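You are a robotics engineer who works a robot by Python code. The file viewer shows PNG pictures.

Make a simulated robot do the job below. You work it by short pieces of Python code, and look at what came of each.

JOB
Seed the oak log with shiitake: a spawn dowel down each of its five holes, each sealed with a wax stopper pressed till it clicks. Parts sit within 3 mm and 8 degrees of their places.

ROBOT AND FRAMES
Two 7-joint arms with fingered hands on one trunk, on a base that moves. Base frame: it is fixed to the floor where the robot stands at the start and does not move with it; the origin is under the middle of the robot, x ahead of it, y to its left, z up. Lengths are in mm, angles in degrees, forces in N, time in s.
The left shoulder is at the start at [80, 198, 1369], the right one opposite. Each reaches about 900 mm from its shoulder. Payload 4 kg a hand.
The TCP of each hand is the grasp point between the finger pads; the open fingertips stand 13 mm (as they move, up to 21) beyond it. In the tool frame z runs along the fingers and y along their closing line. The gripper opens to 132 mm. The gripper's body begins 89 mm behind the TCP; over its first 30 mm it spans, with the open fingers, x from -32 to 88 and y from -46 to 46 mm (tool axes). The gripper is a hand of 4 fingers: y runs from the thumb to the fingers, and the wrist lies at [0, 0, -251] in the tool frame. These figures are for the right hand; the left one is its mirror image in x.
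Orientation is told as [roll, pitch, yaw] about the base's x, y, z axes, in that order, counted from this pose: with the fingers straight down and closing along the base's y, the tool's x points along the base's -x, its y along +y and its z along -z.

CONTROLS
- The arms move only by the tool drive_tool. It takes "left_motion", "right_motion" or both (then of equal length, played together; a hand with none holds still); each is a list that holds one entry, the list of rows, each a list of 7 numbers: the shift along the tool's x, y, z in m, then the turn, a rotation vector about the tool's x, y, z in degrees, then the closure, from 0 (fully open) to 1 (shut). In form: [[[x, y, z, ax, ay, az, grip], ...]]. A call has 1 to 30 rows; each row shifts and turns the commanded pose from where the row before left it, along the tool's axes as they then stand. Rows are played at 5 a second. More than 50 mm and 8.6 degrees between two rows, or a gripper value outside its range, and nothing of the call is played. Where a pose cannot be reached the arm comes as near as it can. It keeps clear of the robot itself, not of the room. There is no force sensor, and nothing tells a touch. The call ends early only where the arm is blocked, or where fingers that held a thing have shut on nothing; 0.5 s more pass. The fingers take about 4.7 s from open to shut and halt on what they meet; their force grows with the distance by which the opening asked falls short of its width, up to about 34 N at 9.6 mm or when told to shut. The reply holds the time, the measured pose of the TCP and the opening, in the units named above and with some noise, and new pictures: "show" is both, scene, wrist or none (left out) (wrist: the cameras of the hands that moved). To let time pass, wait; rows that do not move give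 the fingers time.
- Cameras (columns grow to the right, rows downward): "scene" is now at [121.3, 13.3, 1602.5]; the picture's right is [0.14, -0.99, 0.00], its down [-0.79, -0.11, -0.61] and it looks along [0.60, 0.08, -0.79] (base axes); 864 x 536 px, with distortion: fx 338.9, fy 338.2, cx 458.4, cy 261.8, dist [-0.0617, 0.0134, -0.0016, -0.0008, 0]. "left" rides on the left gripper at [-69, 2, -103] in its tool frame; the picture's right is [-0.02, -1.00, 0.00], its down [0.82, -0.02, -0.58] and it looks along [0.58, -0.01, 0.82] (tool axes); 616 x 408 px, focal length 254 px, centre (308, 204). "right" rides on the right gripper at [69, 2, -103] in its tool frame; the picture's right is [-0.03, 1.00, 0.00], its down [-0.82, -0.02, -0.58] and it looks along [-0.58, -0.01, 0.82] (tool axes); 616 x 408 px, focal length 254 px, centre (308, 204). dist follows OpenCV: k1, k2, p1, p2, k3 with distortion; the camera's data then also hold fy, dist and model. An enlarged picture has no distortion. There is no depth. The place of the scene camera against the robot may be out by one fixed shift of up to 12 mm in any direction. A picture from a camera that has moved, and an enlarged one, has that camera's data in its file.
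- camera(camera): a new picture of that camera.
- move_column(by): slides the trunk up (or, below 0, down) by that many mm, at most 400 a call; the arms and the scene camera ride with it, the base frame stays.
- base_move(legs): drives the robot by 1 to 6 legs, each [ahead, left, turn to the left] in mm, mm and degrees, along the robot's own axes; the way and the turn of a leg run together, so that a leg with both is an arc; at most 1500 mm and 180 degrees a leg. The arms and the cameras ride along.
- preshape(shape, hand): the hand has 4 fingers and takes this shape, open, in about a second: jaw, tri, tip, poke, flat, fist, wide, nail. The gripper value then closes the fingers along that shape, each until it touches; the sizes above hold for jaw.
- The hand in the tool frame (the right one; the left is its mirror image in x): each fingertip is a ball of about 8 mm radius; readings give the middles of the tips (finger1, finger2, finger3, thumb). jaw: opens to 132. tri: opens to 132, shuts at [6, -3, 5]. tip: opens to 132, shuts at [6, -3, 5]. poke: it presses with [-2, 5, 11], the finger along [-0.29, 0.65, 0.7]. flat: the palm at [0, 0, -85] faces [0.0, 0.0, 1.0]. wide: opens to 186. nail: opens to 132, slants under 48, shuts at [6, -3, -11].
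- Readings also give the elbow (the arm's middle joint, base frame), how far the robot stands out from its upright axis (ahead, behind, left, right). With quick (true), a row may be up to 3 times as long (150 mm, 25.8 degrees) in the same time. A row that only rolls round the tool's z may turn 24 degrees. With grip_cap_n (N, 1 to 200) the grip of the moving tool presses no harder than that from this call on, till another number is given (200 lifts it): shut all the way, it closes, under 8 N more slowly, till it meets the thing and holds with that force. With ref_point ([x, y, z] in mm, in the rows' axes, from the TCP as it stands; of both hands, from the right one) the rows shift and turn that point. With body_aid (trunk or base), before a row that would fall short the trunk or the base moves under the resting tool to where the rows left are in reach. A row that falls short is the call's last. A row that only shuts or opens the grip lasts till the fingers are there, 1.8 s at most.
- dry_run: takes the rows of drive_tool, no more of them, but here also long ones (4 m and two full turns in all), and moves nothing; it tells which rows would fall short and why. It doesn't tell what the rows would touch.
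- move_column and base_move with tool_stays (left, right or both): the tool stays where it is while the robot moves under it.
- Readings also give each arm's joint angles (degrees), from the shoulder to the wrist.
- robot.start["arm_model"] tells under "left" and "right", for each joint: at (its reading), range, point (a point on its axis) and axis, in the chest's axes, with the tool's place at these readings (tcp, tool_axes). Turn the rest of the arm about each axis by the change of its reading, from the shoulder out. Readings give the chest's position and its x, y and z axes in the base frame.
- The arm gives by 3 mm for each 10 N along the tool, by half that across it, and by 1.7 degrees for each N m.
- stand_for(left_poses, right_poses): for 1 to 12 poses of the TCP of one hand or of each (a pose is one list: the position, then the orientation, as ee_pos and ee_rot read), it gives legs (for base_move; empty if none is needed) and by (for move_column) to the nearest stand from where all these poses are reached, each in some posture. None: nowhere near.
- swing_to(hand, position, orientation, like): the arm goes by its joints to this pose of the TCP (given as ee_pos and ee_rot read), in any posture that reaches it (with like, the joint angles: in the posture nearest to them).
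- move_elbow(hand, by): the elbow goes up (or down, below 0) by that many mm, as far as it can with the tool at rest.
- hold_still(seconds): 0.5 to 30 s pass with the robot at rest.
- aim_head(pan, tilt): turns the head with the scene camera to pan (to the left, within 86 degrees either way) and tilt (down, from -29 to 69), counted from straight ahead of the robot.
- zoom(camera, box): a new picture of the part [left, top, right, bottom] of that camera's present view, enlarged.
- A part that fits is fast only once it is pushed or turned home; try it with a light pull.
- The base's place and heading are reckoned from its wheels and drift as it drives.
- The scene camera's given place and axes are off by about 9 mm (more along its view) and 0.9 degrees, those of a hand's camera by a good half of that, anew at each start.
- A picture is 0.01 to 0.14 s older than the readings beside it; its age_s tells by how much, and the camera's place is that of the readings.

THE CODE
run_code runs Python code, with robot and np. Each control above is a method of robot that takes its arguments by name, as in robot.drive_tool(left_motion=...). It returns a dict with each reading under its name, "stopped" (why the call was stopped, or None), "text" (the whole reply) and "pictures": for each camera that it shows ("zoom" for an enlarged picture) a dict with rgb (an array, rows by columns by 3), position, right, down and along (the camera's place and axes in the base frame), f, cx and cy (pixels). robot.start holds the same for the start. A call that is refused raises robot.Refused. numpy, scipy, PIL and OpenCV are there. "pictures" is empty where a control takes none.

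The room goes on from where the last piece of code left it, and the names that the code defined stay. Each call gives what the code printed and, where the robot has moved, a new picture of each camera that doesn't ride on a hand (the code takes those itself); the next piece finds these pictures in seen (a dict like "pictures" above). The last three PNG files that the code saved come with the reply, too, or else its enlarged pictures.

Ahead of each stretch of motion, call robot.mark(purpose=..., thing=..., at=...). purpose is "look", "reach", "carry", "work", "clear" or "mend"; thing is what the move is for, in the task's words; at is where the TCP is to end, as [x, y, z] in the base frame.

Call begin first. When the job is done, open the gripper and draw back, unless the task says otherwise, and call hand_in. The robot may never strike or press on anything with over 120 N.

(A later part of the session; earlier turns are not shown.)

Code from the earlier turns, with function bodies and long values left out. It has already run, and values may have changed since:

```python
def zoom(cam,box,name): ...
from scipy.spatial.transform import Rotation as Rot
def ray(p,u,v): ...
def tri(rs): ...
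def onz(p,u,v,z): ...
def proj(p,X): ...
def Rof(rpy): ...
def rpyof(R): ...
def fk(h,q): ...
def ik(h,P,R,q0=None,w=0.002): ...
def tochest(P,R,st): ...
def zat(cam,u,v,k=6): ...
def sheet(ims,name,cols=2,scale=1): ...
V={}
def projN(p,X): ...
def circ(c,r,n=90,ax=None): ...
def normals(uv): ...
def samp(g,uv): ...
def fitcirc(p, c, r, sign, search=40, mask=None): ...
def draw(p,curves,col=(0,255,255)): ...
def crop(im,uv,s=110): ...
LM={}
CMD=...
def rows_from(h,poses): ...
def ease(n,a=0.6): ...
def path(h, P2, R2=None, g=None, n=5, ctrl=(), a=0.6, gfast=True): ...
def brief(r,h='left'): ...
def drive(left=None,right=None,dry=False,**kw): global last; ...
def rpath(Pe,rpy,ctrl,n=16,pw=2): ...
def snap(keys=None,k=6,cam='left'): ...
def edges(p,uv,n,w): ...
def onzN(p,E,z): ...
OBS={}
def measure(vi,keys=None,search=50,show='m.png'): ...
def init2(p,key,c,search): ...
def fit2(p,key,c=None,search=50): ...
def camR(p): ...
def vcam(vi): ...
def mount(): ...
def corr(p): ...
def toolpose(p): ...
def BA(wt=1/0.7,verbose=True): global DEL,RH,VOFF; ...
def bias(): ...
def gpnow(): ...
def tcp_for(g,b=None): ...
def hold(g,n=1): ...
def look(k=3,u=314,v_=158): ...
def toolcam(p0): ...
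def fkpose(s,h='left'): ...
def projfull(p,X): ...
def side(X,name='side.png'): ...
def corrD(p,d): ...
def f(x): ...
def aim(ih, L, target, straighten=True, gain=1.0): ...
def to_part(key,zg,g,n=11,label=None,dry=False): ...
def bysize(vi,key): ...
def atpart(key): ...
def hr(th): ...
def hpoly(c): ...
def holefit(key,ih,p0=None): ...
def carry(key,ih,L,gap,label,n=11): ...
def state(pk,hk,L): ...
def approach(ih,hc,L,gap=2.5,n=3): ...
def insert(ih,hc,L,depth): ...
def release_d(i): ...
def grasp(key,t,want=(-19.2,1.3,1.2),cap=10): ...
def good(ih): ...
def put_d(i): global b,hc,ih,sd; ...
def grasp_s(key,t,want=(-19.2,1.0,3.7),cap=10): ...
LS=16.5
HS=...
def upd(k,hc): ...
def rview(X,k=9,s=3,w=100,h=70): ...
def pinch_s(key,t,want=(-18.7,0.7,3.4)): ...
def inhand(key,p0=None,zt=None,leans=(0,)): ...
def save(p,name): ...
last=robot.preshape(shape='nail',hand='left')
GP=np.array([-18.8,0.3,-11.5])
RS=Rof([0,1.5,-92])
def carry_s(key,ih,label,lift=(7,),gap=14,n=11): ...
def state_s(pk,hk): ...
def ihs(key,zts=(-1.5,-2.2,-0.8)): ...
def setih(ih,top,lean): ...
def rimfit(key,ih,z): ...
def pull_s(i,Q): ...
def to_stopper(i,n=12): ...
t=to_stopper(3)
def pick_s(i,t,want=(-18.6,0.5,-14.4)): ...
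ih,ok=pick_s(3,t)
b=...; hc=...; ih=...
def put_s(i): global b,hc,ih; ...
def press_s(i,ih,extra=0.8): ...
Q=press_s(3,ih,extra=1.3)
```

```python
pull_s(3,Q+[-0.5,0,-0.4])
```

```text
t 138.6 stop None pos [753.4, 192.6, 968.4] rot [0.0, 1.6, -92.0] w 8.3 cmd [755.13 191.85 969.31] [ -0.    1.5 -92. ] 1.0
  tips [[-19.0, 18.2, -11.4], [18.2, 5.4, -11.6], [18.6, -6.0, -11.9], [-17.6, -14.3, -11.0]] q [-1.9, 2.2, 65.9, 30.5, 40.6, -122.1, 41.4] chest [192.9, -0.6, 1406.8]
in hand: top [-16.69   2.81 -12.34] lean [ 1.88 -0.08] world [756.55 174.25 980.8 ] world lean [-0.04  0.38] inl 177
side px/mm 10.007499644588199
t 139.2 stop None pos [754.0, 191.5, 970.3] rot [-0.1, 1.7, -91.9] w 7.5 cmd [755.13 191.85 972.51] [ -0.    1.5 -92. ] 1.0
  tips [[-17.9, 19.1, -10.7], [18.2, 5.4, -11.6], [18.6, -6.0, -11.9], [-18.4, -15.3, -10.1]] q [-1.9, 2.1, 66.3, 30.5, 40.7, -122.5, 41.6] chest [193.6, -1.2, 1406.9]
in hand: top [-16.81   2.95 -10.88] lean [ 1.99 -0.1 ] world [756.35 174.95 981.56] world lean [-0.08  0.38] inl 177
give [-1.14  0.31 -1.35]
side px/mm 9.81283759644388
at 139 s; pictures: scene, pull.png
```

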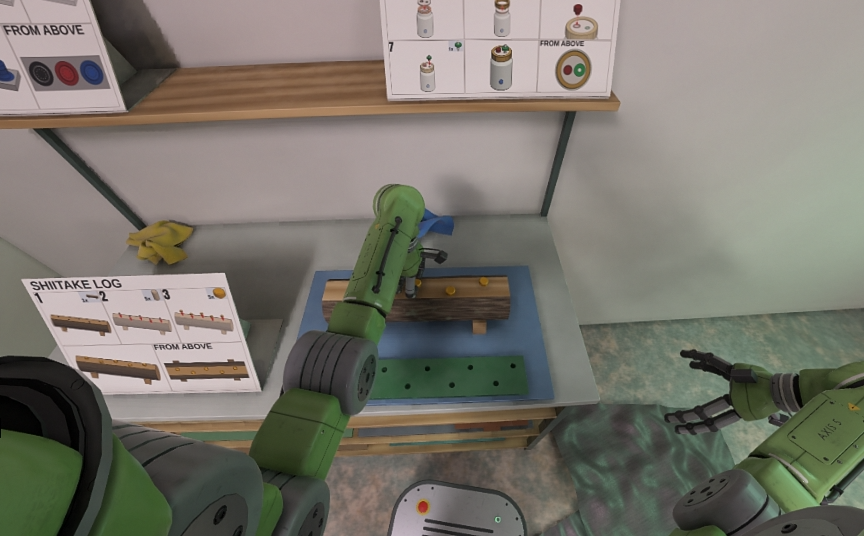

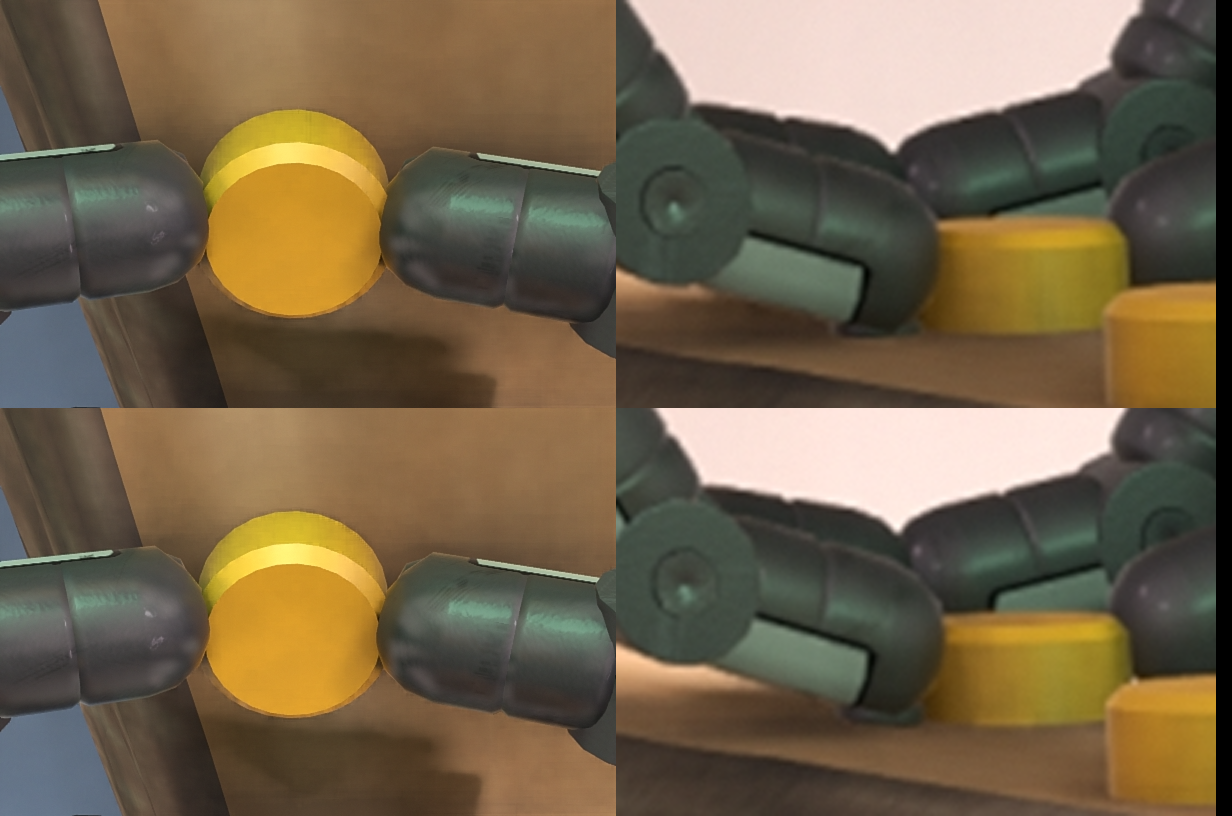

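```python
LM['S2']=np.array([526.6,256.4,884.3])
t=to_stopper(2)
if np.abs(t[:2]-[-18.6,0.5]).max()<4:
    ih,ok=pick_s(2,t,want=(-18.8,0.5,-14.8))
    if ok:
        drive(left=carry_s('H2',ih,'wax stopper 2')); ih,hc,b=state_s('S2','H2'); sheet([ih['im'],ih['him'],rview(LM['H2']+[0,0,14],w=100,h=68,s=3)],'b.png')
```

```text
t 140.7 stop None pos [754.3, 192.8, 971.6] rot [0.0, 1.6, -91.9] w 33.3 cmd [755.13 191.85 972.51] [ -0.    1.5 -92. ] 0.755
  tips [[-18.1, 24.2, -10.8], [18.6, 24.1, -11.1], [18.2, -24.5, -10.8], [-17.8, -24.7, -10.7]] q [-1.8, 2.1, 66.4, 30.5, 40.8, -122.6, 41.7] chest [192.7, -2.1, 1407.5]
t 142.8 stop stopped in row 7 (left hand): the arm was blocked (arm near the robot's body); the commanded pose is now the measured one pos [636.2, 236.3, 991.6] rot [0.4, 1.6, -91.9] w 33.1 cmd [526.17 275.19 874.3 ] [  0.    1.5 -92. ] 0.755
  tips [[-17.9, 23.4, -11.2], [18.6, 24.1, -11.1], [18.2, -24.5, -10.8], [-17.8, -24.7, -10.7]] q [4.7, -36.4, 90.9, 49.7, 45.4, -129.8, 39.4] chest [194.6, -1.0, 1406.5]
t: 142.8
left_ee_pos: [636.2, 236.3, 991.6]
left_ee_rot: [0.4, 1.6, -91.9]
left_gripper_width: 33.1
left_shape: nail
left_fingertips: [[-17.9, 23.4, -11.2], [18.6, 24.1, -11.1], [18.2, -24.5, -10.8], [-17.8, -24.7, -10.7]]
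left_joint angles: [4.7, -36.4, 90.9, 49.7, 45.4, -129.8, 39.4]
left_elbow: [330.8, 199.9, 1201.0]
right_ee_pos: [581.4, -402.3, 983.9]
right_ee_rot: [0.4, -34.8, 65.6]
right_gripper_width: 131.7
right_shape: jaw
right_fingertips: [[17.9, 73.8, 5.5], [-18.3, 73.6, 3.7], [-17.9, -74.1, 4.8], [17.9, -73.5, 4.9]]
right_joint angles: [54.0, -19.8, 83.7, 29.8, 157.0, 141.1, -77.6]
right_elbow: [337.4, -285.1, 1210.7]
left joints allow a turn about the tool's z of: [230.0, -130.0]
trunk travel left (down, up): [-817.0, 23.0]
robot x, y, heading: [190.7, 1.7, 0.5]
stands out: [522.0, 275.0, 287.0, 593.0]
chest position: [194.6, -1.0, 1406.5]
chest axes: [[1.0, 0.0072, -0.0032], [-0.0072, 1.0, 0.0008], [0.0032, -0.0008, 1.0]]
head pan, tilt: [8.0, 52.4]
stopped in row 7 (left hand): the arm was blocked (arm near the robot's body); the commanded pose is now the measured one
view 22 ['S2']
22 S2 [528.41 256.23 884.3 ] r 9.45 10.96 sc 0.89 inl 0.98 
part top in tool (by size) [  13.55 -110.59  106.87] gp [ 636.9   217.08 1002.67] bias [111.1  -39.02 117.37]
at 143 s; pictures: scene, a.png
```

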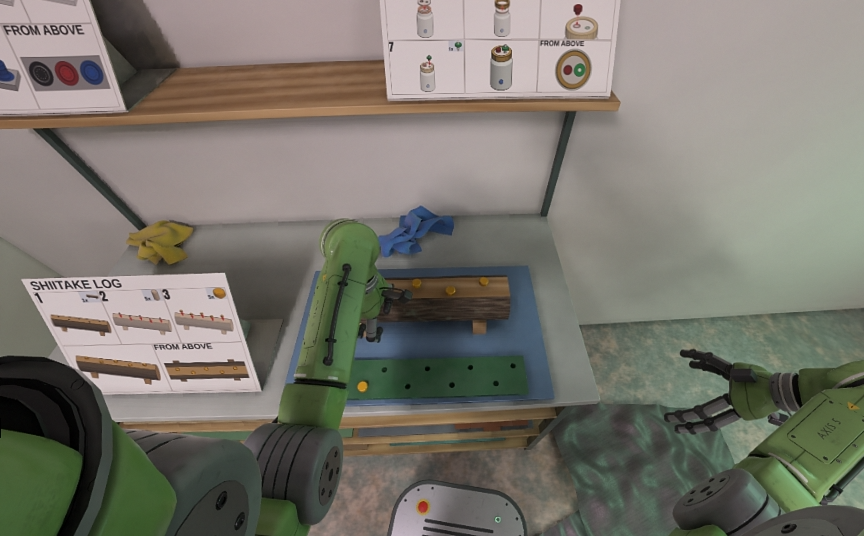

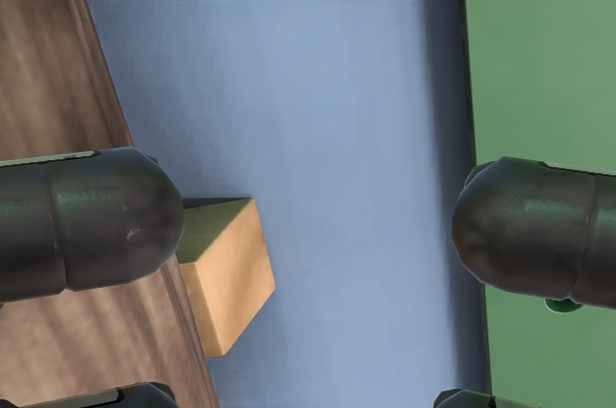

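```python
def resync(): CMD['left']=[np.array(last['left_ee_pos']),Rof(last['left_ee_rot']),CMD['left'][2]]
resync()
LM['S2']=np.array([527.2,256.3,884.3])
e=np.r_[LM['S2'][:2],886]-RS@GP-np.array([0.8,0.3,0])
pp=path('left',e,RS,n=8,ctrl=[np.r_[e[:2]+[15,-5],975],np.r_[e[:2],920]],a=0.85)
drive(left=pp,dry=True)
st=(192.5,-1,0.4,1407)
for P in [CMD['left'][0],e+[0,0,60],e,np.r_[508,373,930.]]:
    for q0 in ([5,-45,85,60,45,-130,39],[5,-35,55,85,50,-135,39],[5,-28,42,95,55,-140,39]):
        q,er=ik('left',*tochest(P,RS,st),q0=q0); print(P,q,round(er,1),'elbow z',(fk('left',q)[2][3][2]+1407).round())
```

```text
every row is in reach
left fingertips at the last pose, as now bent (base frame): [[549.0, 256.0, 886.0], [551.0, 291.0, 887.0], [503.0, 293.0, 886.0], [502.0, 257.0, 885.0]]
[636.2 236.3 991.6] [   4.79  -33.26   86.84   51.8    47.62 -133.21   41.56] 0.0 elbow z 1196.0
[636.2 236.3 991.6] [   4.78  -24.5    68.32   68.79   58.22 -147.55   52.02] 0.0 elbow z 1158.0
[636.2 236.3 991.6] [   4.78  -20.54   60.63   75.16   63.73 -154.15   57.48] 0.0 elbow z 1145.0
[526.77 275.09 935.  ] [  15.25  -55.95   79.14   75.93   40.88 -122.44   24.44] 0.0 elbow z 1173.0
[526.77 275.09 935.  ] [  15.25  -41.46   55.81   93.3    50.18 -136.86   33.58] 0.0 elbow z 1128.0
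[526.77 275.09 935.  ] [  15.25  -34.44   44.34  101.21   55.23 -143.68   38.56] 0.0 elbow z 1110.0
[526.77 275.09 875.  ] [  15.25  -51.28   71.71   70.4    34.19 -110.14   17.94] 0.0 elbow z 1157.0
[526.77 275.09 875.  ] [  15.25  -37.26   46.18   90.15   40.84 -122.36   24.4 ] 0.0 elbow z 1113.0
[526.77 275.09 875.  ] [  15.25  -30.28   33.62   98.84   43.84 -127.32   27.34] 0.0 elbow z 1097.0
[508. 373. 930.] [  35.09  -47.87   75.84   72.05   41.5  -123.13    5.03] 0.0 elbow z 1163.0
[508. 373. 930.] [  35.09  -33.86   51.55   90.68   50.76 -137.36   14.16] 0.0 elbow z 1119.0
[508. 373. 930.] [  35.09  -26.92   39.56   99.04   55.63 -143.91   18.97] 0.0 elbow z 1102.0
at 143 s; pictures: scene
```

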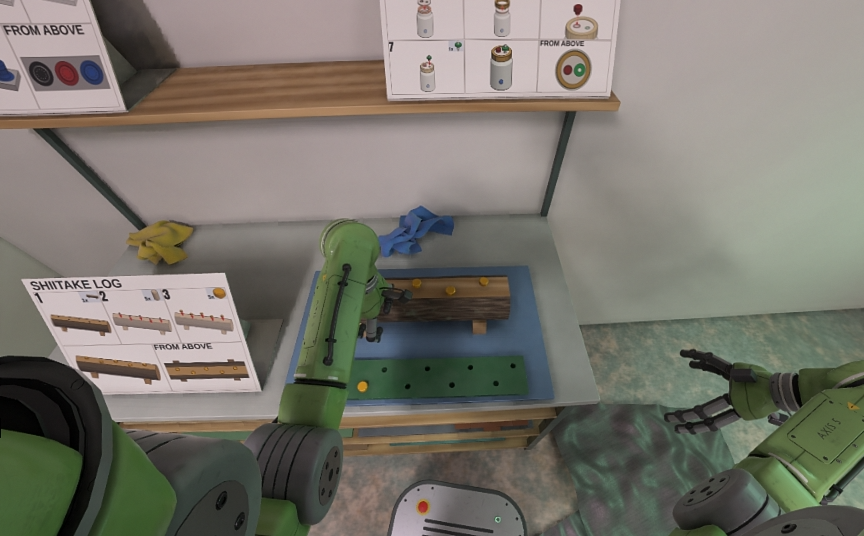

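```python
robot.mark(purpose='mend',thing='arm posture for wax stopper 2',at=[float(x) for x in CMD['left'][0]])
last=robot.move_elbow(hand='left',by=-45); brief(last); print(last['left_elbow']); resync()
_drive=drive
def drive(left=None,right=None,dry=False,**kw):
    r=_drive(left=left,right=right,dry=dry,**kw)
    if not dry and r['stopped']: resync(); raise RuntimeError(r['stopped'])
    return r
pp=path('left',e,RS,n=8,ctrl=[np.r_[e[:2]+[15,-5],970],np.r_[e[:2],918]],a=0.85)
if 'every row' in drive(left=pp,dry=True)['text']:
    robot.mark(purpose='reach',thing='wax stopper 2',at=[float(x) for x in e-[0,0,3]])
    drive(left=pp); t=atpart('S2'); save(look(3.4,312,170),'a.png')
```

```text
t 143.8 stop None pos [634.3, 236.4, 992.0] rot [0.7, 1.6, -91.8] w 33.1 cmd [636.2 236.3 991.6] [  0.4   1.6 -91.9] 0.755
  tips [[-17.9, 23.4, -11.2], [18.6, 24.1, -11.1], [18.2, -24.5, -10.8], [-17.8, -24.7, -10.7]] q [4.7, -35.8, 89.4, 51.9, 46.9, -132.0, 40.9] chest [191.9, -1.6, 1404.1]
[327.0, 204.3, 1197.4]
every row is in reach
left fingertips at the last pose, as now bent (base frame): [[551.0, 256.0, 886.0], [552.0, 292.0, 887.0], [504.0, 293.0, 886.0], [503.0, 257.0, 886.0]]
t 145.2 stop stopped in row 3 (left hand): the arm was blocked (arm near the robot's body); the commanded pose is now the measured one pos [614.8, 244.4, 987.4] rot [0.6, 1.6, -91.8] w 33.1 cmd [526.77 275.09 875.  ] [ -0.    1.5 -92. ] 0.755
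  tips [[-17.9, 23.4, -11.2], [18.6, 24.1, -11.1], [18.2, -24.5, -10.8], [-17.8, -24.7, -10.7]] q [6.5, -41.2, 89.7, 56.0, 45.9, -130.4, 38.1] chest [194.3, -0.6, 1409.7]
t: 145.2
left_ee_pos: [614.8, 244.4, 987.4]
left_ee_rot: [0.6, 1.6, -91.8]
left_gripper_width: 33.1
left_shape: nail
left_fingertips: [[-17.9, 23.4, -11.2], [18.6, 24.1, -11.1], [18.2, -24.5, -10.8], [-17.8, -24.7, -10.7]]
left_joint angles: [6.5, -41.2, 89.7, 56.0, 45.9, -130.4, 38.1]
left_elbow: [308.7, 203.3, 1199.2]
right_ee_pos: [580.6, -402.6, 983.7]
right_ee_rot: [0.4, -34.8, 65.6]
right_gripper_width: 131.7
right_shape: jaw
right_fingertips: [[17.9, 73.8, 5.5], [-18.3, 73.6, 3.7], [-17.9, -74.1, 4.8], [17.9, -73.5, 4.9]]
right_joint angles: [54.0, -20.1, 85.7, 26.9, 158.2, 139.2, -76.8]
right_elbow: [340.3, -288.5, 1213.5]
left joints allow a turn about the tool's z of: [230.0, -130.0]
trunk travel left (down, up): [-818.0, 22.0]
robot x, y, heading: [190.6, 1.7, 0.5]
stands out: [501.0, 275.0, 296.0, 593.0]
chest position: [194.3, -0.6, 1409.7]
chest axes: [[1.0, 0.0071, -0.0022], [-0.0071, 1.0, 0.0007], [0.0022, -0.0007, 1.0]]
head pan, tilt: [8.0, 52.4]
stopped in row 3 (left hand): the arm was blocked (arm near the robot's body); the commanded pose is now the measured one
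Traceback (most recent call last):
  File "code80", line 11, in <module>
    drive(left=pp); t=atpart('S2'); save(look(3.4,312,170),'a.png')
    ~~~~~^^^^^^^^^
  File "code80", line 6, in drive
    if not dry and r['stopped']: resync(); raise RuntimeError(r['stopped'])
                                           ^^^^^^^^^^^^^^^^^^^^^^^^^^^^^^^^
RuntimeError: stopped in row 3 (left hand): the arm was blocked (arm near the robot's body); the commanded pose is now the measured one
at 145 s; pictures: scene
```

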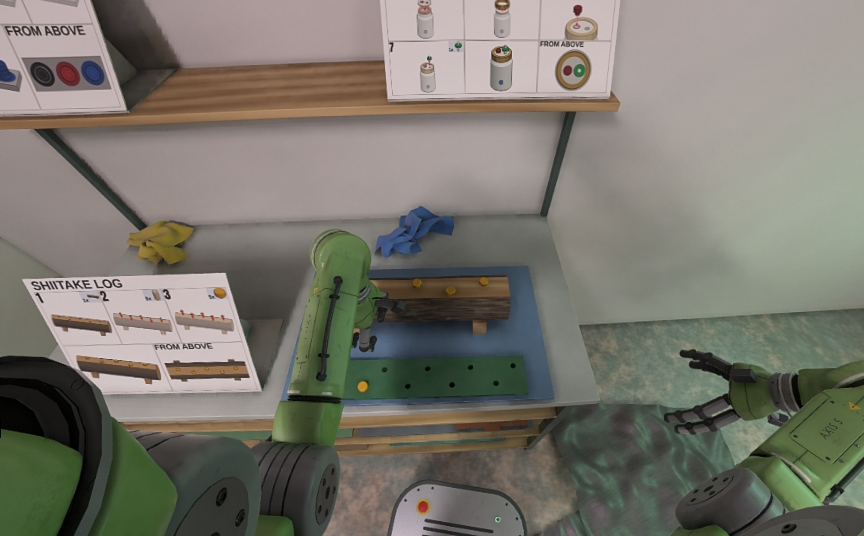

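```python
st=(192.5,-1,0.4,1409.7)
hov=e+[0,0,45]
qg,er=ik('left',*tochest(hov,RS,st),q0=[15,-36,46,98,52,-139,35]); print(qg,er)
q0=np.array(last['left_joint angles'])
for s in np.linspace(0,1,7):
    p_,R_,pts=fk('left',q0+(qg-q0)*s); print(Rot.from_euler('z',.4,degrees=True).apply(p_)+[st[0],st[1],st[3]],rpyof(R_),'elbow',pts[3]+[st[0],st[1],st[3]])
```

```text
[  15.25  -35.28   44.43   98.47   50.14 -136.79   33.54] 9.776532542489715e-06
[613.64 244.07 990.13] [  0.72   1.48 -92.33] elbow [ 309.6   200.34 1199.47]
[603.2  251.44 974.44] [  0.58   1.47 -92.32] elbow [ 301.17  200.18 1181.03]
[590.85 258.05 960.11] [  0.45   1.46 -92.32] elbow [ 291.02  199.29 1163.95]
[576.8  263.78 947.33] [  0.33   1.46 -92.33] elbow [ 279.35  197.58 1148.42]
[561.27 268.57 936.29] [  0.22   1.47 -92.35] elbow [ 266.37  194.97 1134.63]
[544.51 272.35 927.13] [  0.11   1.48 -92.37] elbow [ 252.33  191.4  1122.73]
[526.77 275.09 920.  ] [ -0.    1.5 -92.4] elbow [ 237.49  186.85 1112.85]
at 145 s; pictures: none, as the robot has not moved
```

```python
robot.mark(purpose='reach',thing='wax stopper 2',at=[float(x) for x in e-[0,0,3]])
last=robot.swing_to(hand='left',position=[float(x) for x in hov],orientation=[0,1.5,-92],like=[float(x) for x in qg])
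CMD['left']=[hov.copy(),RS,0.755]; brief(last); print(last['left_elbow'])
t=atpart('S2')
if last['stopped'] is None and np.linalg.norm(np.array(last['left_ee_pos'])-hov)<6:
    e2=hov+RS@(t-[-18.8,0.5,-11.0])
    drive(left=path('left',e2,n=4,ctrl=[e2+[0,0,20]],a=0.8)); t=atpart('S2'); save(look(3.4,312,170),'a.png')
```

```text
t 146.5 stop stopped (left hand): the arm was blocked (arm near the robot's body); the commanded pose is now the measured one pos [595.3, 247.8, 957.9] rot [1.3, 5.4, -95.8] w 33.1 cmd [526.77 275.09 920.  ] [ -0.    1.5 -92. ] 0.755
  tips [[-17.9, 23.4, -11.2], [18.6, 24.1, -11.1], [18.2, -24.5, -10.8], [-17.8, -24.7, -10.7]] q [4.7, -45.8, 84.0, 63.5, 37.7, -123.2, 31.0] chest [193.8, -0.6, 1409.7]
[282.7, 199.8, 1182.9]
view 23 ['S2']
23 S2 [528.27 256.04 884.3 ] r 9.41 10.91 sc 0.88 inl 0.93 
part top in tool (by size) [ -5.91 -70.26  71.41] gp [594.23 229.05 966.26] bias [ 67.83 -26.95  35.26]
at 146 s; pictures: scene, a.png
```

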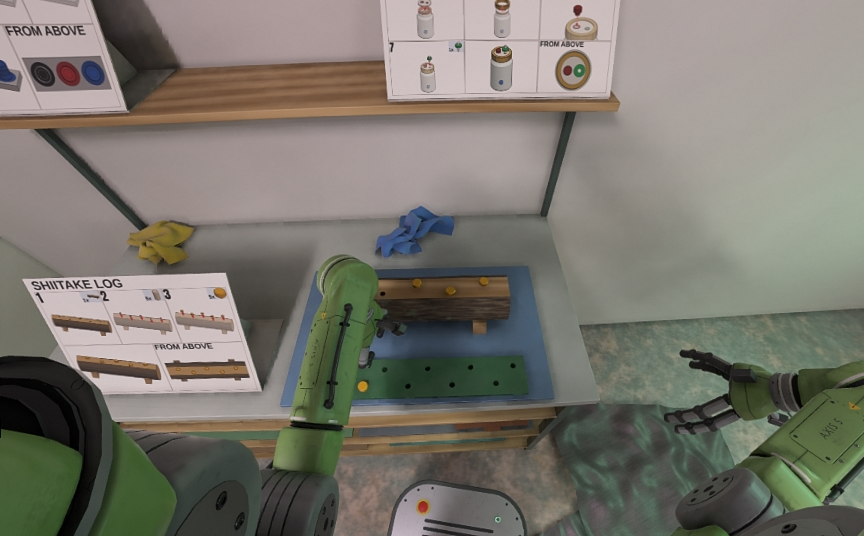

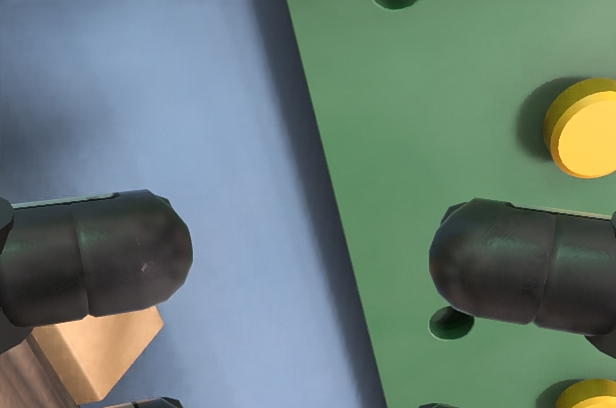

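```python
resync()
robot.mark(purpose='mend',thing='stand for wax stoppers 1 and 2',at=[float(x) for x in CMD['left'][0]])
last=robot.base_move(legs=[[-70,200,0]],tool_stays='left'); print(last['text']); resync()
v=snap(['S1','S2']); measure(len(V)-1,search=90); save(v['_full'],'left.png')
for k in ['S1','S2']:
    if (len(V)-1,k) in OBS: print(k,bysize(len(V)-1,k)[1],LM[k])
```

```text
t: 151.5
left_ee_pos: [598.0, 245.5, 955.6]
left_ee_rot: [1.2, 5.4, -95.6]
left_gripper_width: 33.1
left_shape: nail
left_fingertips: [[-17.9, 23.4, -11.2], [18.6, 24.1, -11.1], [18.2, -24.5, -10.8], [-17.8, -24.7, -10.7]]
left_joint angles: [-24.2, -17.0, 78.9, 36.0, 36.3, -121.7, 59.2]
left_elbow: [308.0, 349.5, 1197.8]
right_ee_pos: [511.1, -205.8, 983.8]
right_ee_rot: [0.3, -34.9, 65.7]
right_gripper_width: 131.7
right_shape: jaw
right_fingertips: [[17.9, 73.8, 5.5], [-18.3, 73.6, 3.7], [-17.9, -74.1, 4.8], [17.9, -73.5, 4.9]]
right_joint angles: [54.1, -20.2, 85.9, 26.9, 158.2, 139.3, -76.9]
right_elbow: [268.2, -86.6, 1210.7]
trunk travel left (down, up): [-818.0, 22.0]
robot x, y, heading: [124.6, 196.1, 0.5]
stands out: [551.0, 275.0, 289.0, 594.0]
chest position: [125.5, 195.9, 1408.4]
chest axes: [[1.0, 0.0074, -0.002], [-0.0074, 1.0, 0.0015], [0.002, -0.0014, 1.0]]
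head pan, tilt: [8.0, 52.4]
view 24 ['S1', 'S2']
24 S1 [510.27 353.51 884.87] r 9.45 10.98 sc 0.52 inl 0.58 
24 S2 [527.55 255.85 884.3 ] r 9.47 11.00 sc 0.92 inl 0.97 
S1 [510.32 353.38 884.99] [508.77 354.75 884.87]
S2 [527.75 255.58 884.82] [527.2 256.3 884.3]
at 151 s; pictures: scene, m.png, left.png
```

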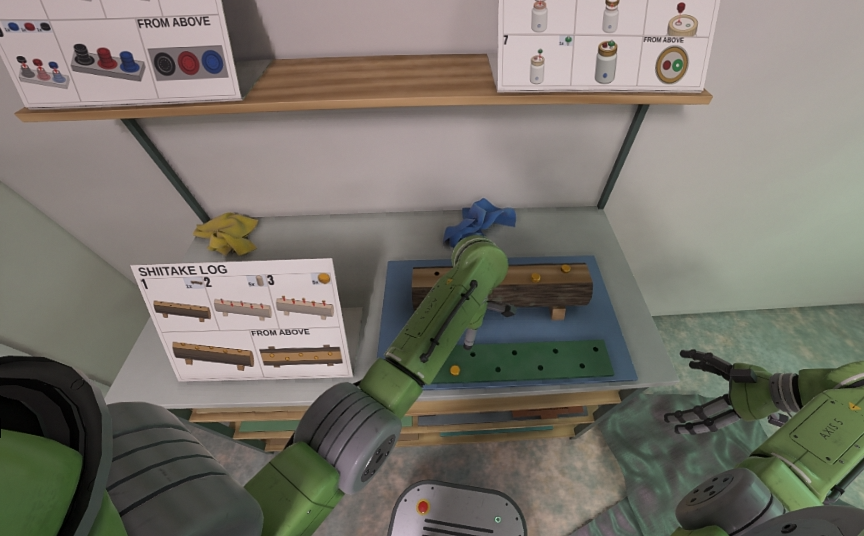

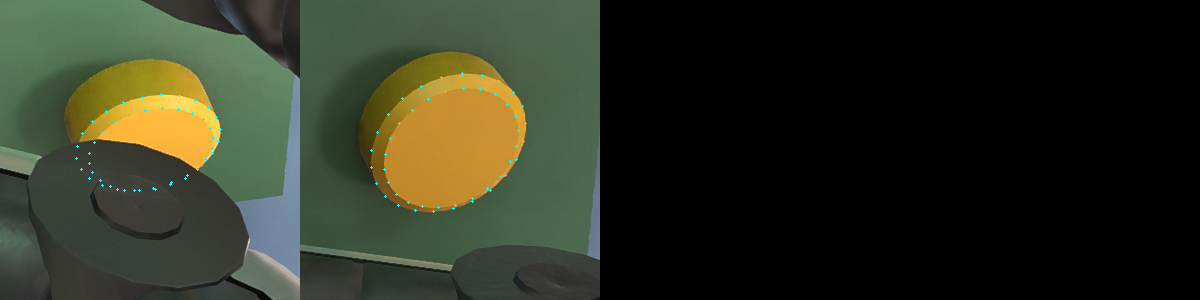

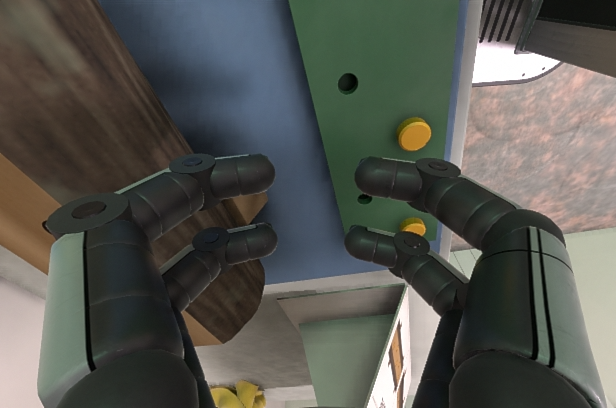

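```python
LM['S2']=np.array([527.3,255.8,884.4]); LM['S1']=np.array([509.6,353.8,884.5])
e=np.r_[LM['S2'][:2],891]-RS@GP
pp=path('left',e,RS,n=7,ctrl=[np.r_[e[:2]+[12,-4],945],np.r_[e[:2],910]],a=0.85)
if 'every row' in drive(left=pp,dry=True)['text']:
    robot.mark(purpose='reach',thing='wax stopper 2',at=[float(x) for x in e-[0,0,8]])
    drive(left=pp); t=atpart('S2'); save(look(3.4,312,170),'a.png')
```

```text
every row is in reach
left fingertips at the last pose, as now bent (base frame): [[551.0, 257.0, 891.0], [553.0, 293.0, 892.0], [505.0, 295.0, 892.0], [503.0, 259.0, 891.0]]
t 153.2 stop None pos [527.2, 278.0, 880.2] rot [0.1, 1.6, -92.0] w 33.1 cmd [527.67 274.89 880.  ] [  0.    1.5 -92. ] 0.755
  tips [[-17.9, 23.4, -11.2], [18.6, 24.1, -11.1], [18.2, -24.5, -10.8], [-17.8, -24.7, -10.7]] q [-21.4, -34.9, 77.5, 46.9, 33.6, -109.2, 54.1] chest [123.2, 196.3, 1407.9]
view 25 ['S2']
25 S2 [527.99 254.72 884.4 ] r 9.36 10.87 sc 0.91 inl 0.93 
part top in tool (by size) [-22.12  -0.32  -3.68] gp [528.67 258.26 891.42] bias [1.37 2.46 0.42]
at 153 s; pictures: scene, a.png
```

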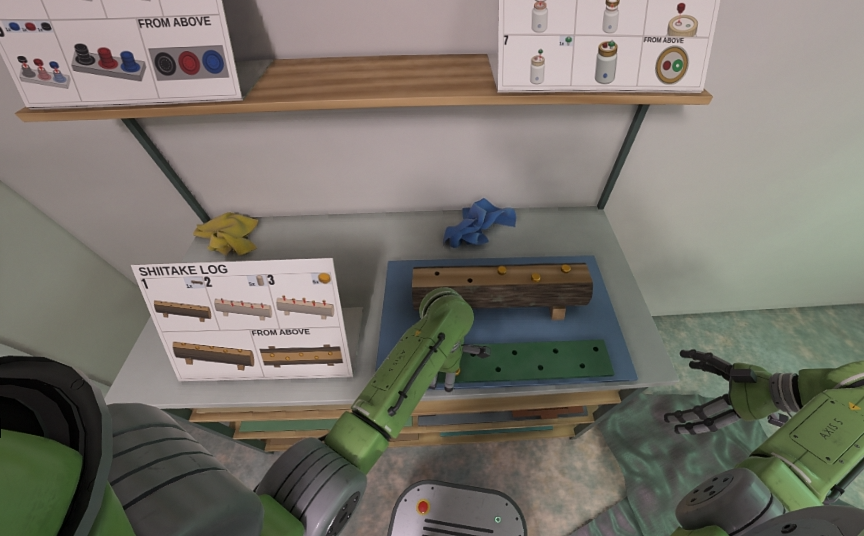

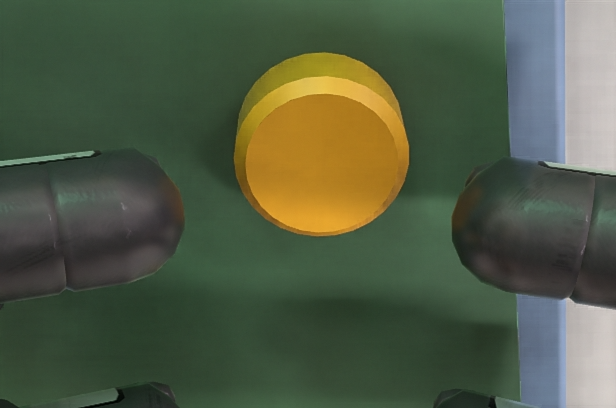

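```python
def pick_s(i,t,want=(-18.8,0.5,-14.6)):
    k='S%d'%i; P,R,g=CMD['left']; e=P+R@(np.array(t)-want)
    ss=[0.3,1] if P[2]-e[2]<5 else [0.3,0.75,1]
    drive(left=[(np.r_[e[:2],P[2]*(1-s)+e[2]*s],R,0.79) for s in ss]+[(e,R,1.0)],grip_cap_n=5)
    a=ihs(k); ims=[a['p']]; ih=a
    ok=a['top'][2]<-12.5 and abs(a['top'][0]+18.4)<2.5
    if ok:
        robot.mark(purpose='carry',thing='wax stopper %d'%i,at=[float(x) for x in LM['H%d'%i]+[0,0,10]-RS@GP])
        drive(left=path('left',CMD['left'][0]+[0,0,5.5],n=2)); ih=ihs(k); ims.append(ih['p'])
    sheet(ims,'g.png'); return ih,ok and ih['top'][2]<-12.1 and np.hypot(*ih['axw'][:2])<0.09
ih,ok=pick_s(2,t)
if ok:
    pp=carry_s('H2',ih,'wax stopper 2')
    if 'every row' in drive(left=pp,dry=True)['text']:
        drive(left=pp); ih,hc,b=state_s('S2','H2'); sheet([ih['im'],ih['him'],rview(LM['H2']+[0,0,14],w=100,h=68,s=3)],'b.png')
```

```text
t 155.9 stop None pos [526.8, 273.3, 869.4] rot [0.2, 1.5, -92.1] w 10.5 cmd [526.74 271.89 868.99] [  0.    1.5 -92. ] 1.0
  tips [[-17.9, 17.1, -12.0], [18.1, 6.1, -12.1], [17.6, -6.0, -12.0], [-18.1, -16.9, -12.4]] q [-21.9, -34.0, 75.9, 46.3, 32.7, -107.3, 53.7] chest [122.8, 196.3, 1408.0]
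in hand: top [-18.21   0.26 -13.38] lean [ 1.86 -0.29] world [526.55 256.53 883.43] world lean [-0.51  0.35] inl 173
t 156.8 stop None pos [527.0, 274.4, 874.6] rot [0.1, 1.7, -92.0] w 9.5 cmd [526.74 271.89 874.49] [  0.    1.5 -92. ] 1.0
  tips [[-17.8, 16.9, -10.7], [18.1, 6.1, -12.1], [17.6, -6.0, -12.0], [-18.8, -16.8, -11.1]] q [-21.9, -34.4, 76.5, 46.5, 32.9, -107.9, 54.0] chest [123.1, 196.3, 1407.9]
in hand: top [-18.22   0.57 -12.91] lean [ 2.22 -0.57] world [527.1  255.57 885.69] world lean [-0.67  0.68] inl 171
every row is in reach
left fingertips at the last pose, as now bent (base frame): [[735.0, 251.0, 1001.0], [726.0, 287.0, 1003.0], [714.0, 288.0, 1003.0], [702.0, 252.0, 1001.0]]
t 159.6 stop None pos [718.3, 269.3, 991.6] rot [-0.5, 2.2, -92.1] w 9.5 cmd [718.89 268.45 989.39] [ -0.57   2.22 -92.02] 1.0
  tips [[-17.8, 16.9, -10.7], [18.1, 6.1, -12.1], [17.6, -6.0, -12.0], [-18.8, -16.8, -11.1]] q [-15.0, 19.4, 57.5, 19.8, 39.3, -120.7, 53.5] chest [125.4, 197.0, 1404.0]
in hand: top [-18.16   0.58 -12.77] lean [ 2.05 -0.79] world [ 719.03  251.63 1003.05] world lean [-0.1  0. ] inl 155
hole seen at [719.74 248.07 971.  ] inl 94 of 160
  bottom - hole [-0.68  3.56 15.55]
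side px/mm 11.376622656529284
at 160 s; pictures: scene, g.png, b.png
```

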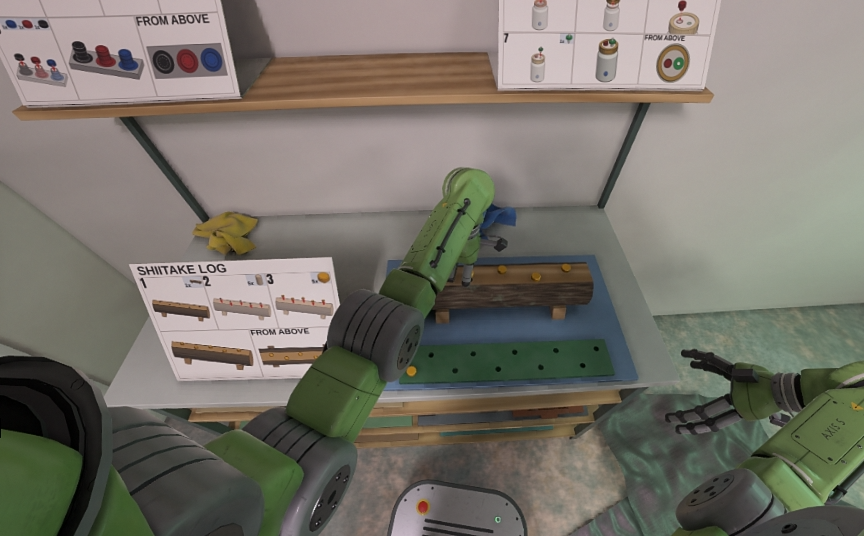

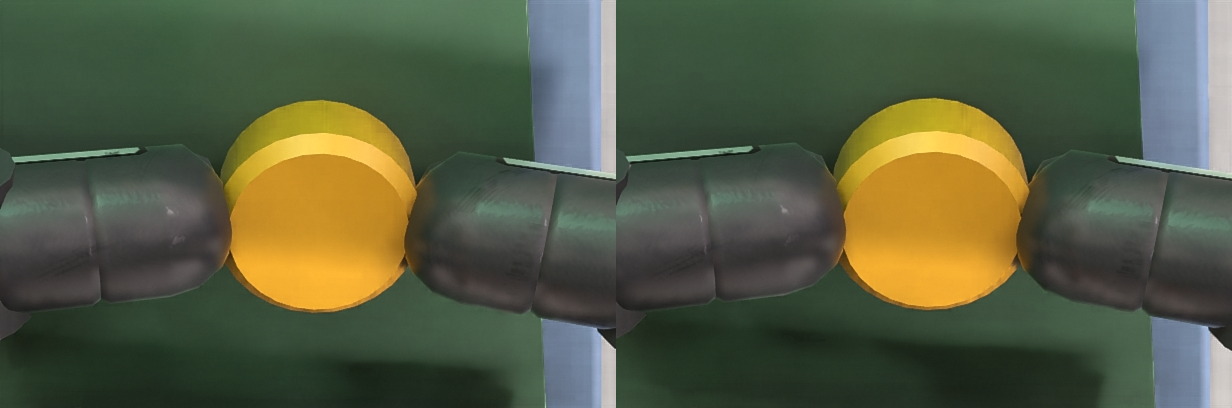

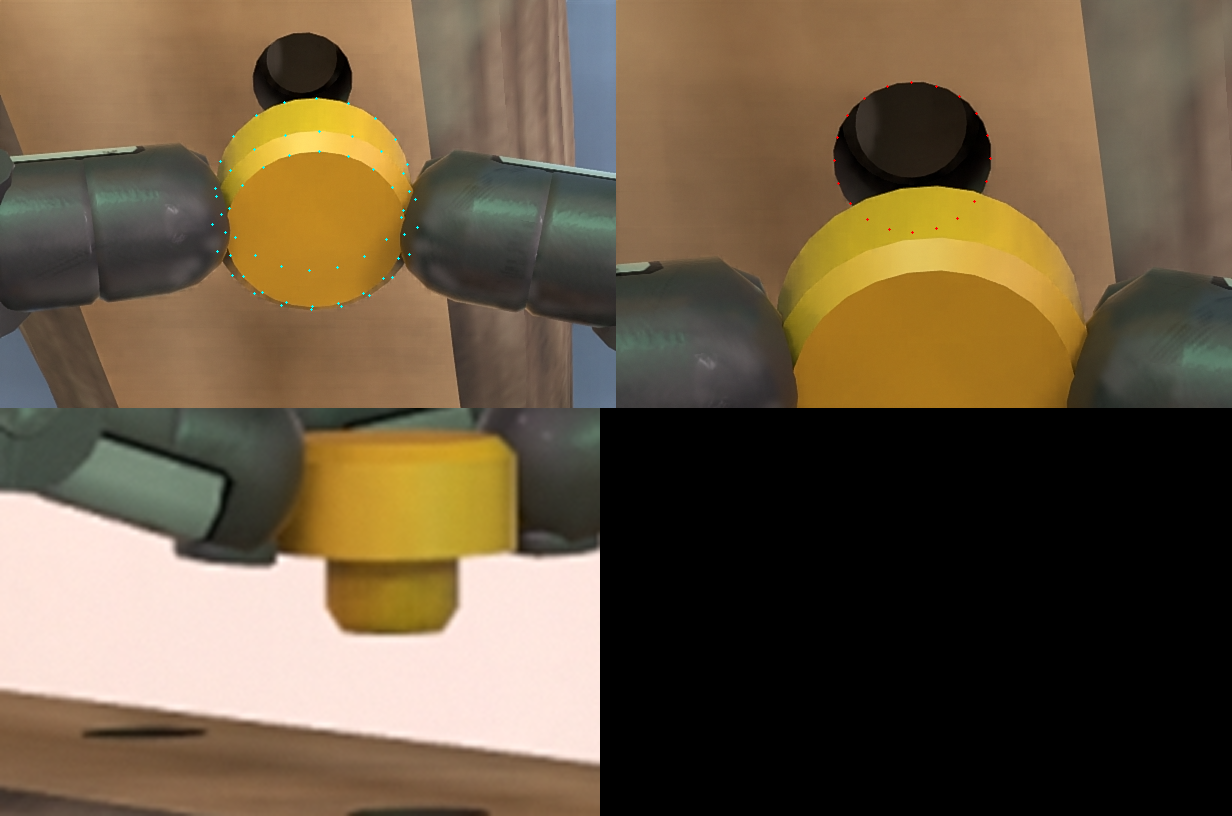

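```python
HS['H2']=[list(LM['H2']+[0.5,-0.6,0])]
put_s(2)
```

```text
bottom now [719.06 251.63 986.55] target [719.74 248.37 975.8 ] bias [0.05 1.79 1.61]
t 160.4 stop None pos [720.1, 265.2, 980.3] rot [-0.4, 2.2, -92.0] w 9.5 cmd [719.57 265.18 978.64] [ -0.57   2.22 -92.02] 1.0
  tips [[-17.8, 16.9, -10.7], [18.1, 6.1, -12.1], [17.6, -6.0, -12.0], [-18.8, -16.8, -11.1]] q [-15.4, 20.2, 55.3, 19.9, 38.1, -118.6, 52.8] chest [125.6, 196.9, 1404.0]
in hand: top [-17.7    0.54 -11.63] lean [ 2.57 -0.79] world [719.22 248.66 991.42] world lean [-0.14  0.32] inl 149
side px/mm 11.418509424384952
rim not seen
by pose [-0.28  0.01  5.01] by rim None
bottom now [719.3  248.21 976.05] target [719.58 248.2  965.84] bias [-0.39  1.63  1.86]
t 161.6 stop None pos [721.2, 266.0, 969.7] rot [-0.4, 2.2, -92.1] w 9.5 cmd [719.8  265.18 968.43] [ -0.57   2.22 -92.02] 1.0
  tips [[-17.8, 16.9, -10.7], [18.1, 6.1, -12.1], [17.6, -6.0, -12.0], [-18.8, -16.8, -11.1]] q [-15.3, 20.5, 53.5, 20.1, 37.1, -116.8, 51.7] chest [125.5, 197.0, 1404.0]
in hand: top [-18.07   0.28 -13.07] lean [ 2.22 -0.55] world [720.45 248.47 982.29] world lean [0.09 0.13] inl 166
side px/mm 11.422067288230826
at 162 s; pictures: scene, a.png
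```

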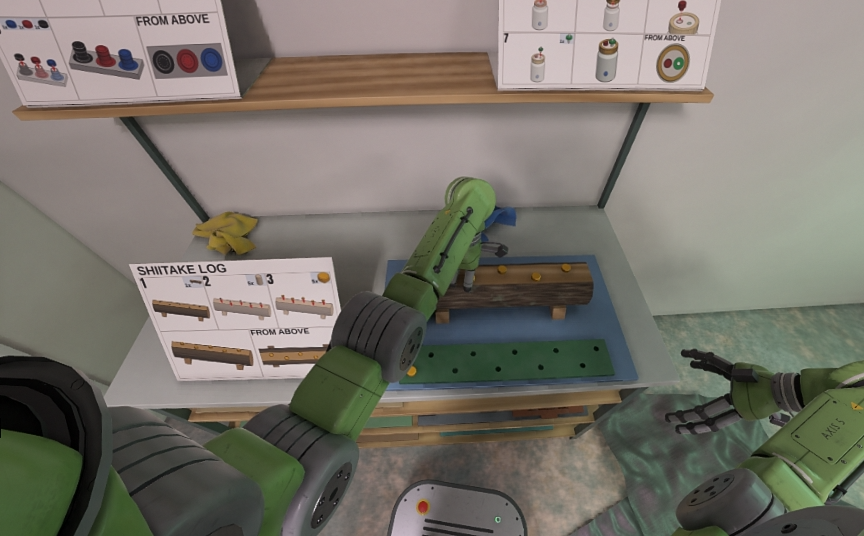

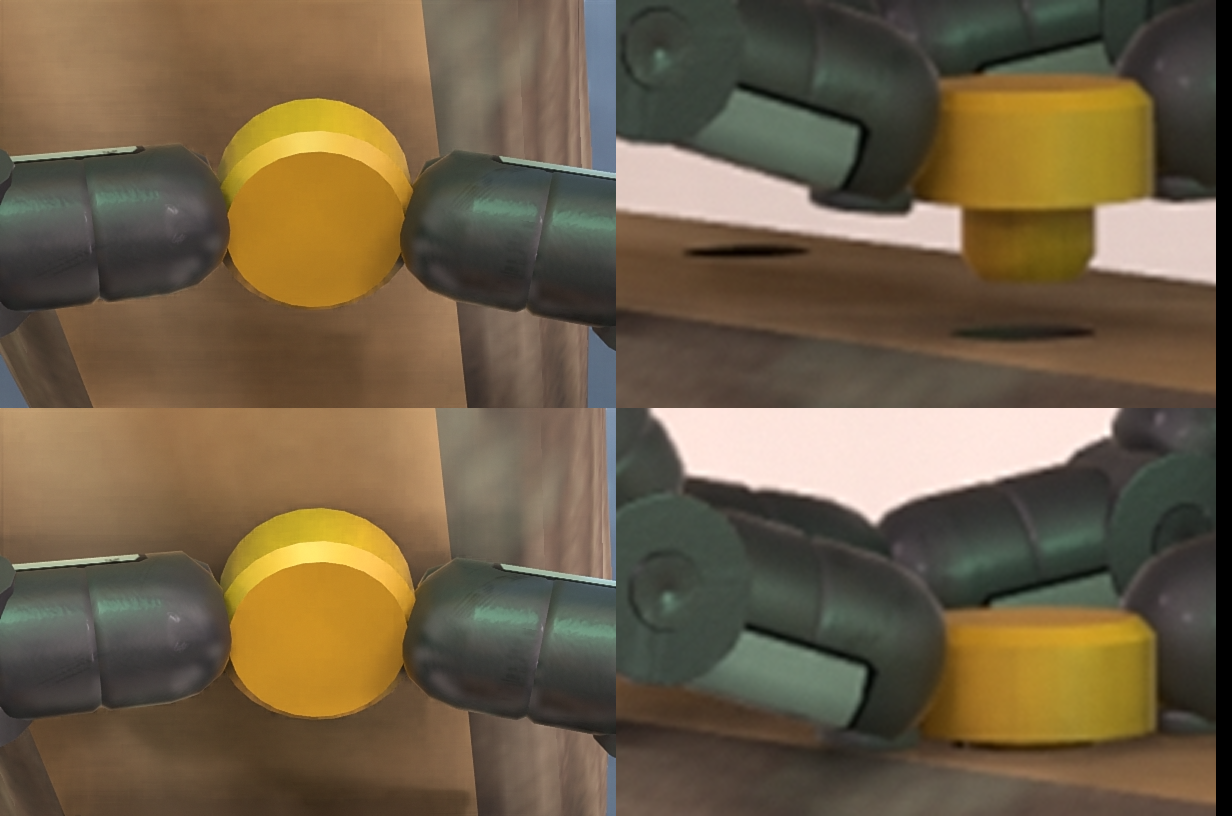

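```python
Q=press_s(2,ih,extra=1.3)
pull_s(2,Q+[0,0.3,-0.4])
```

```text
t 166.9 stop None pos [720.3, 266.2, 976.9] rot [0.5, 0.9, -92.2] w 5.9 cmd [719.8  265.15 966.97] [ -0.    1.5 -92. ] 0.97
  tips [[-18.6, 8.9, -12.1], [18.3, 9.9, -11.2], [17.5, -9.5, -10.7], [-17.9, -9.8, -12.0]] q [-14.8, 19.7, 54.7, 20.7, 37.9, -116.3, 51.0] chest [121.3, 196.1, 1405.6]
give [1.47 0.44 9.18]
side px/mm 11.604517880670942
t 171.0 stop None pos [719.7, 267.1, 967.8] rot [0.1, 1.3, -92.1] w 9.3 cmd [719.8  265.45 966.67] [ -0.    1.5 -92. ] 1.0
  tips [[-18.6, 16.7, -10.6], [18.3, 6.7, -11.5], [17.3, -5.3, -10.5], [-17.5, -16.5, -11.3]] q [-14.9, 19.1, 54.6, 20.6, 37.3, -115.8, 50.9] chest [124.8, 196.6, 1403.9]
in hand: top [-18.3    0.16 -12.85] lean [1.71 0.01] world [719.16 249.98 981.35] world lean [-0.08  0.55] inl 167
side px/mm 11.60557033837428
t 171.6 stop None pos [719.5, 267.8, 969.5] rot [0.1, 1.4, -92.1] w 8.4 cmd [719.8  265.45 969.87] [ -0.    1.5 -92. ] 1.0
  tips [[-18.6, 16.7, -10.6], [18.3, 6.7, -11.5], [17.3, -5.3, -10.5], [-17.9, -16.4, -10.5]] q [-15.0, 18.9, 55.1, 20.5, 37.4, -116.2, 51.2] chest [126.1, 195.6, 1405.7]
in hand: top [-18.28   0.23 -11.47] lean [ 1.71 -0.03] world [720.66 249.3  979.09] world lean [-0.04  0.32] inl 174
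give [ 1.31  2.4  -1.8 ]
side px/mm 11.368617449216812
at 172 s; pictures: scene, press.png, pull.png
```

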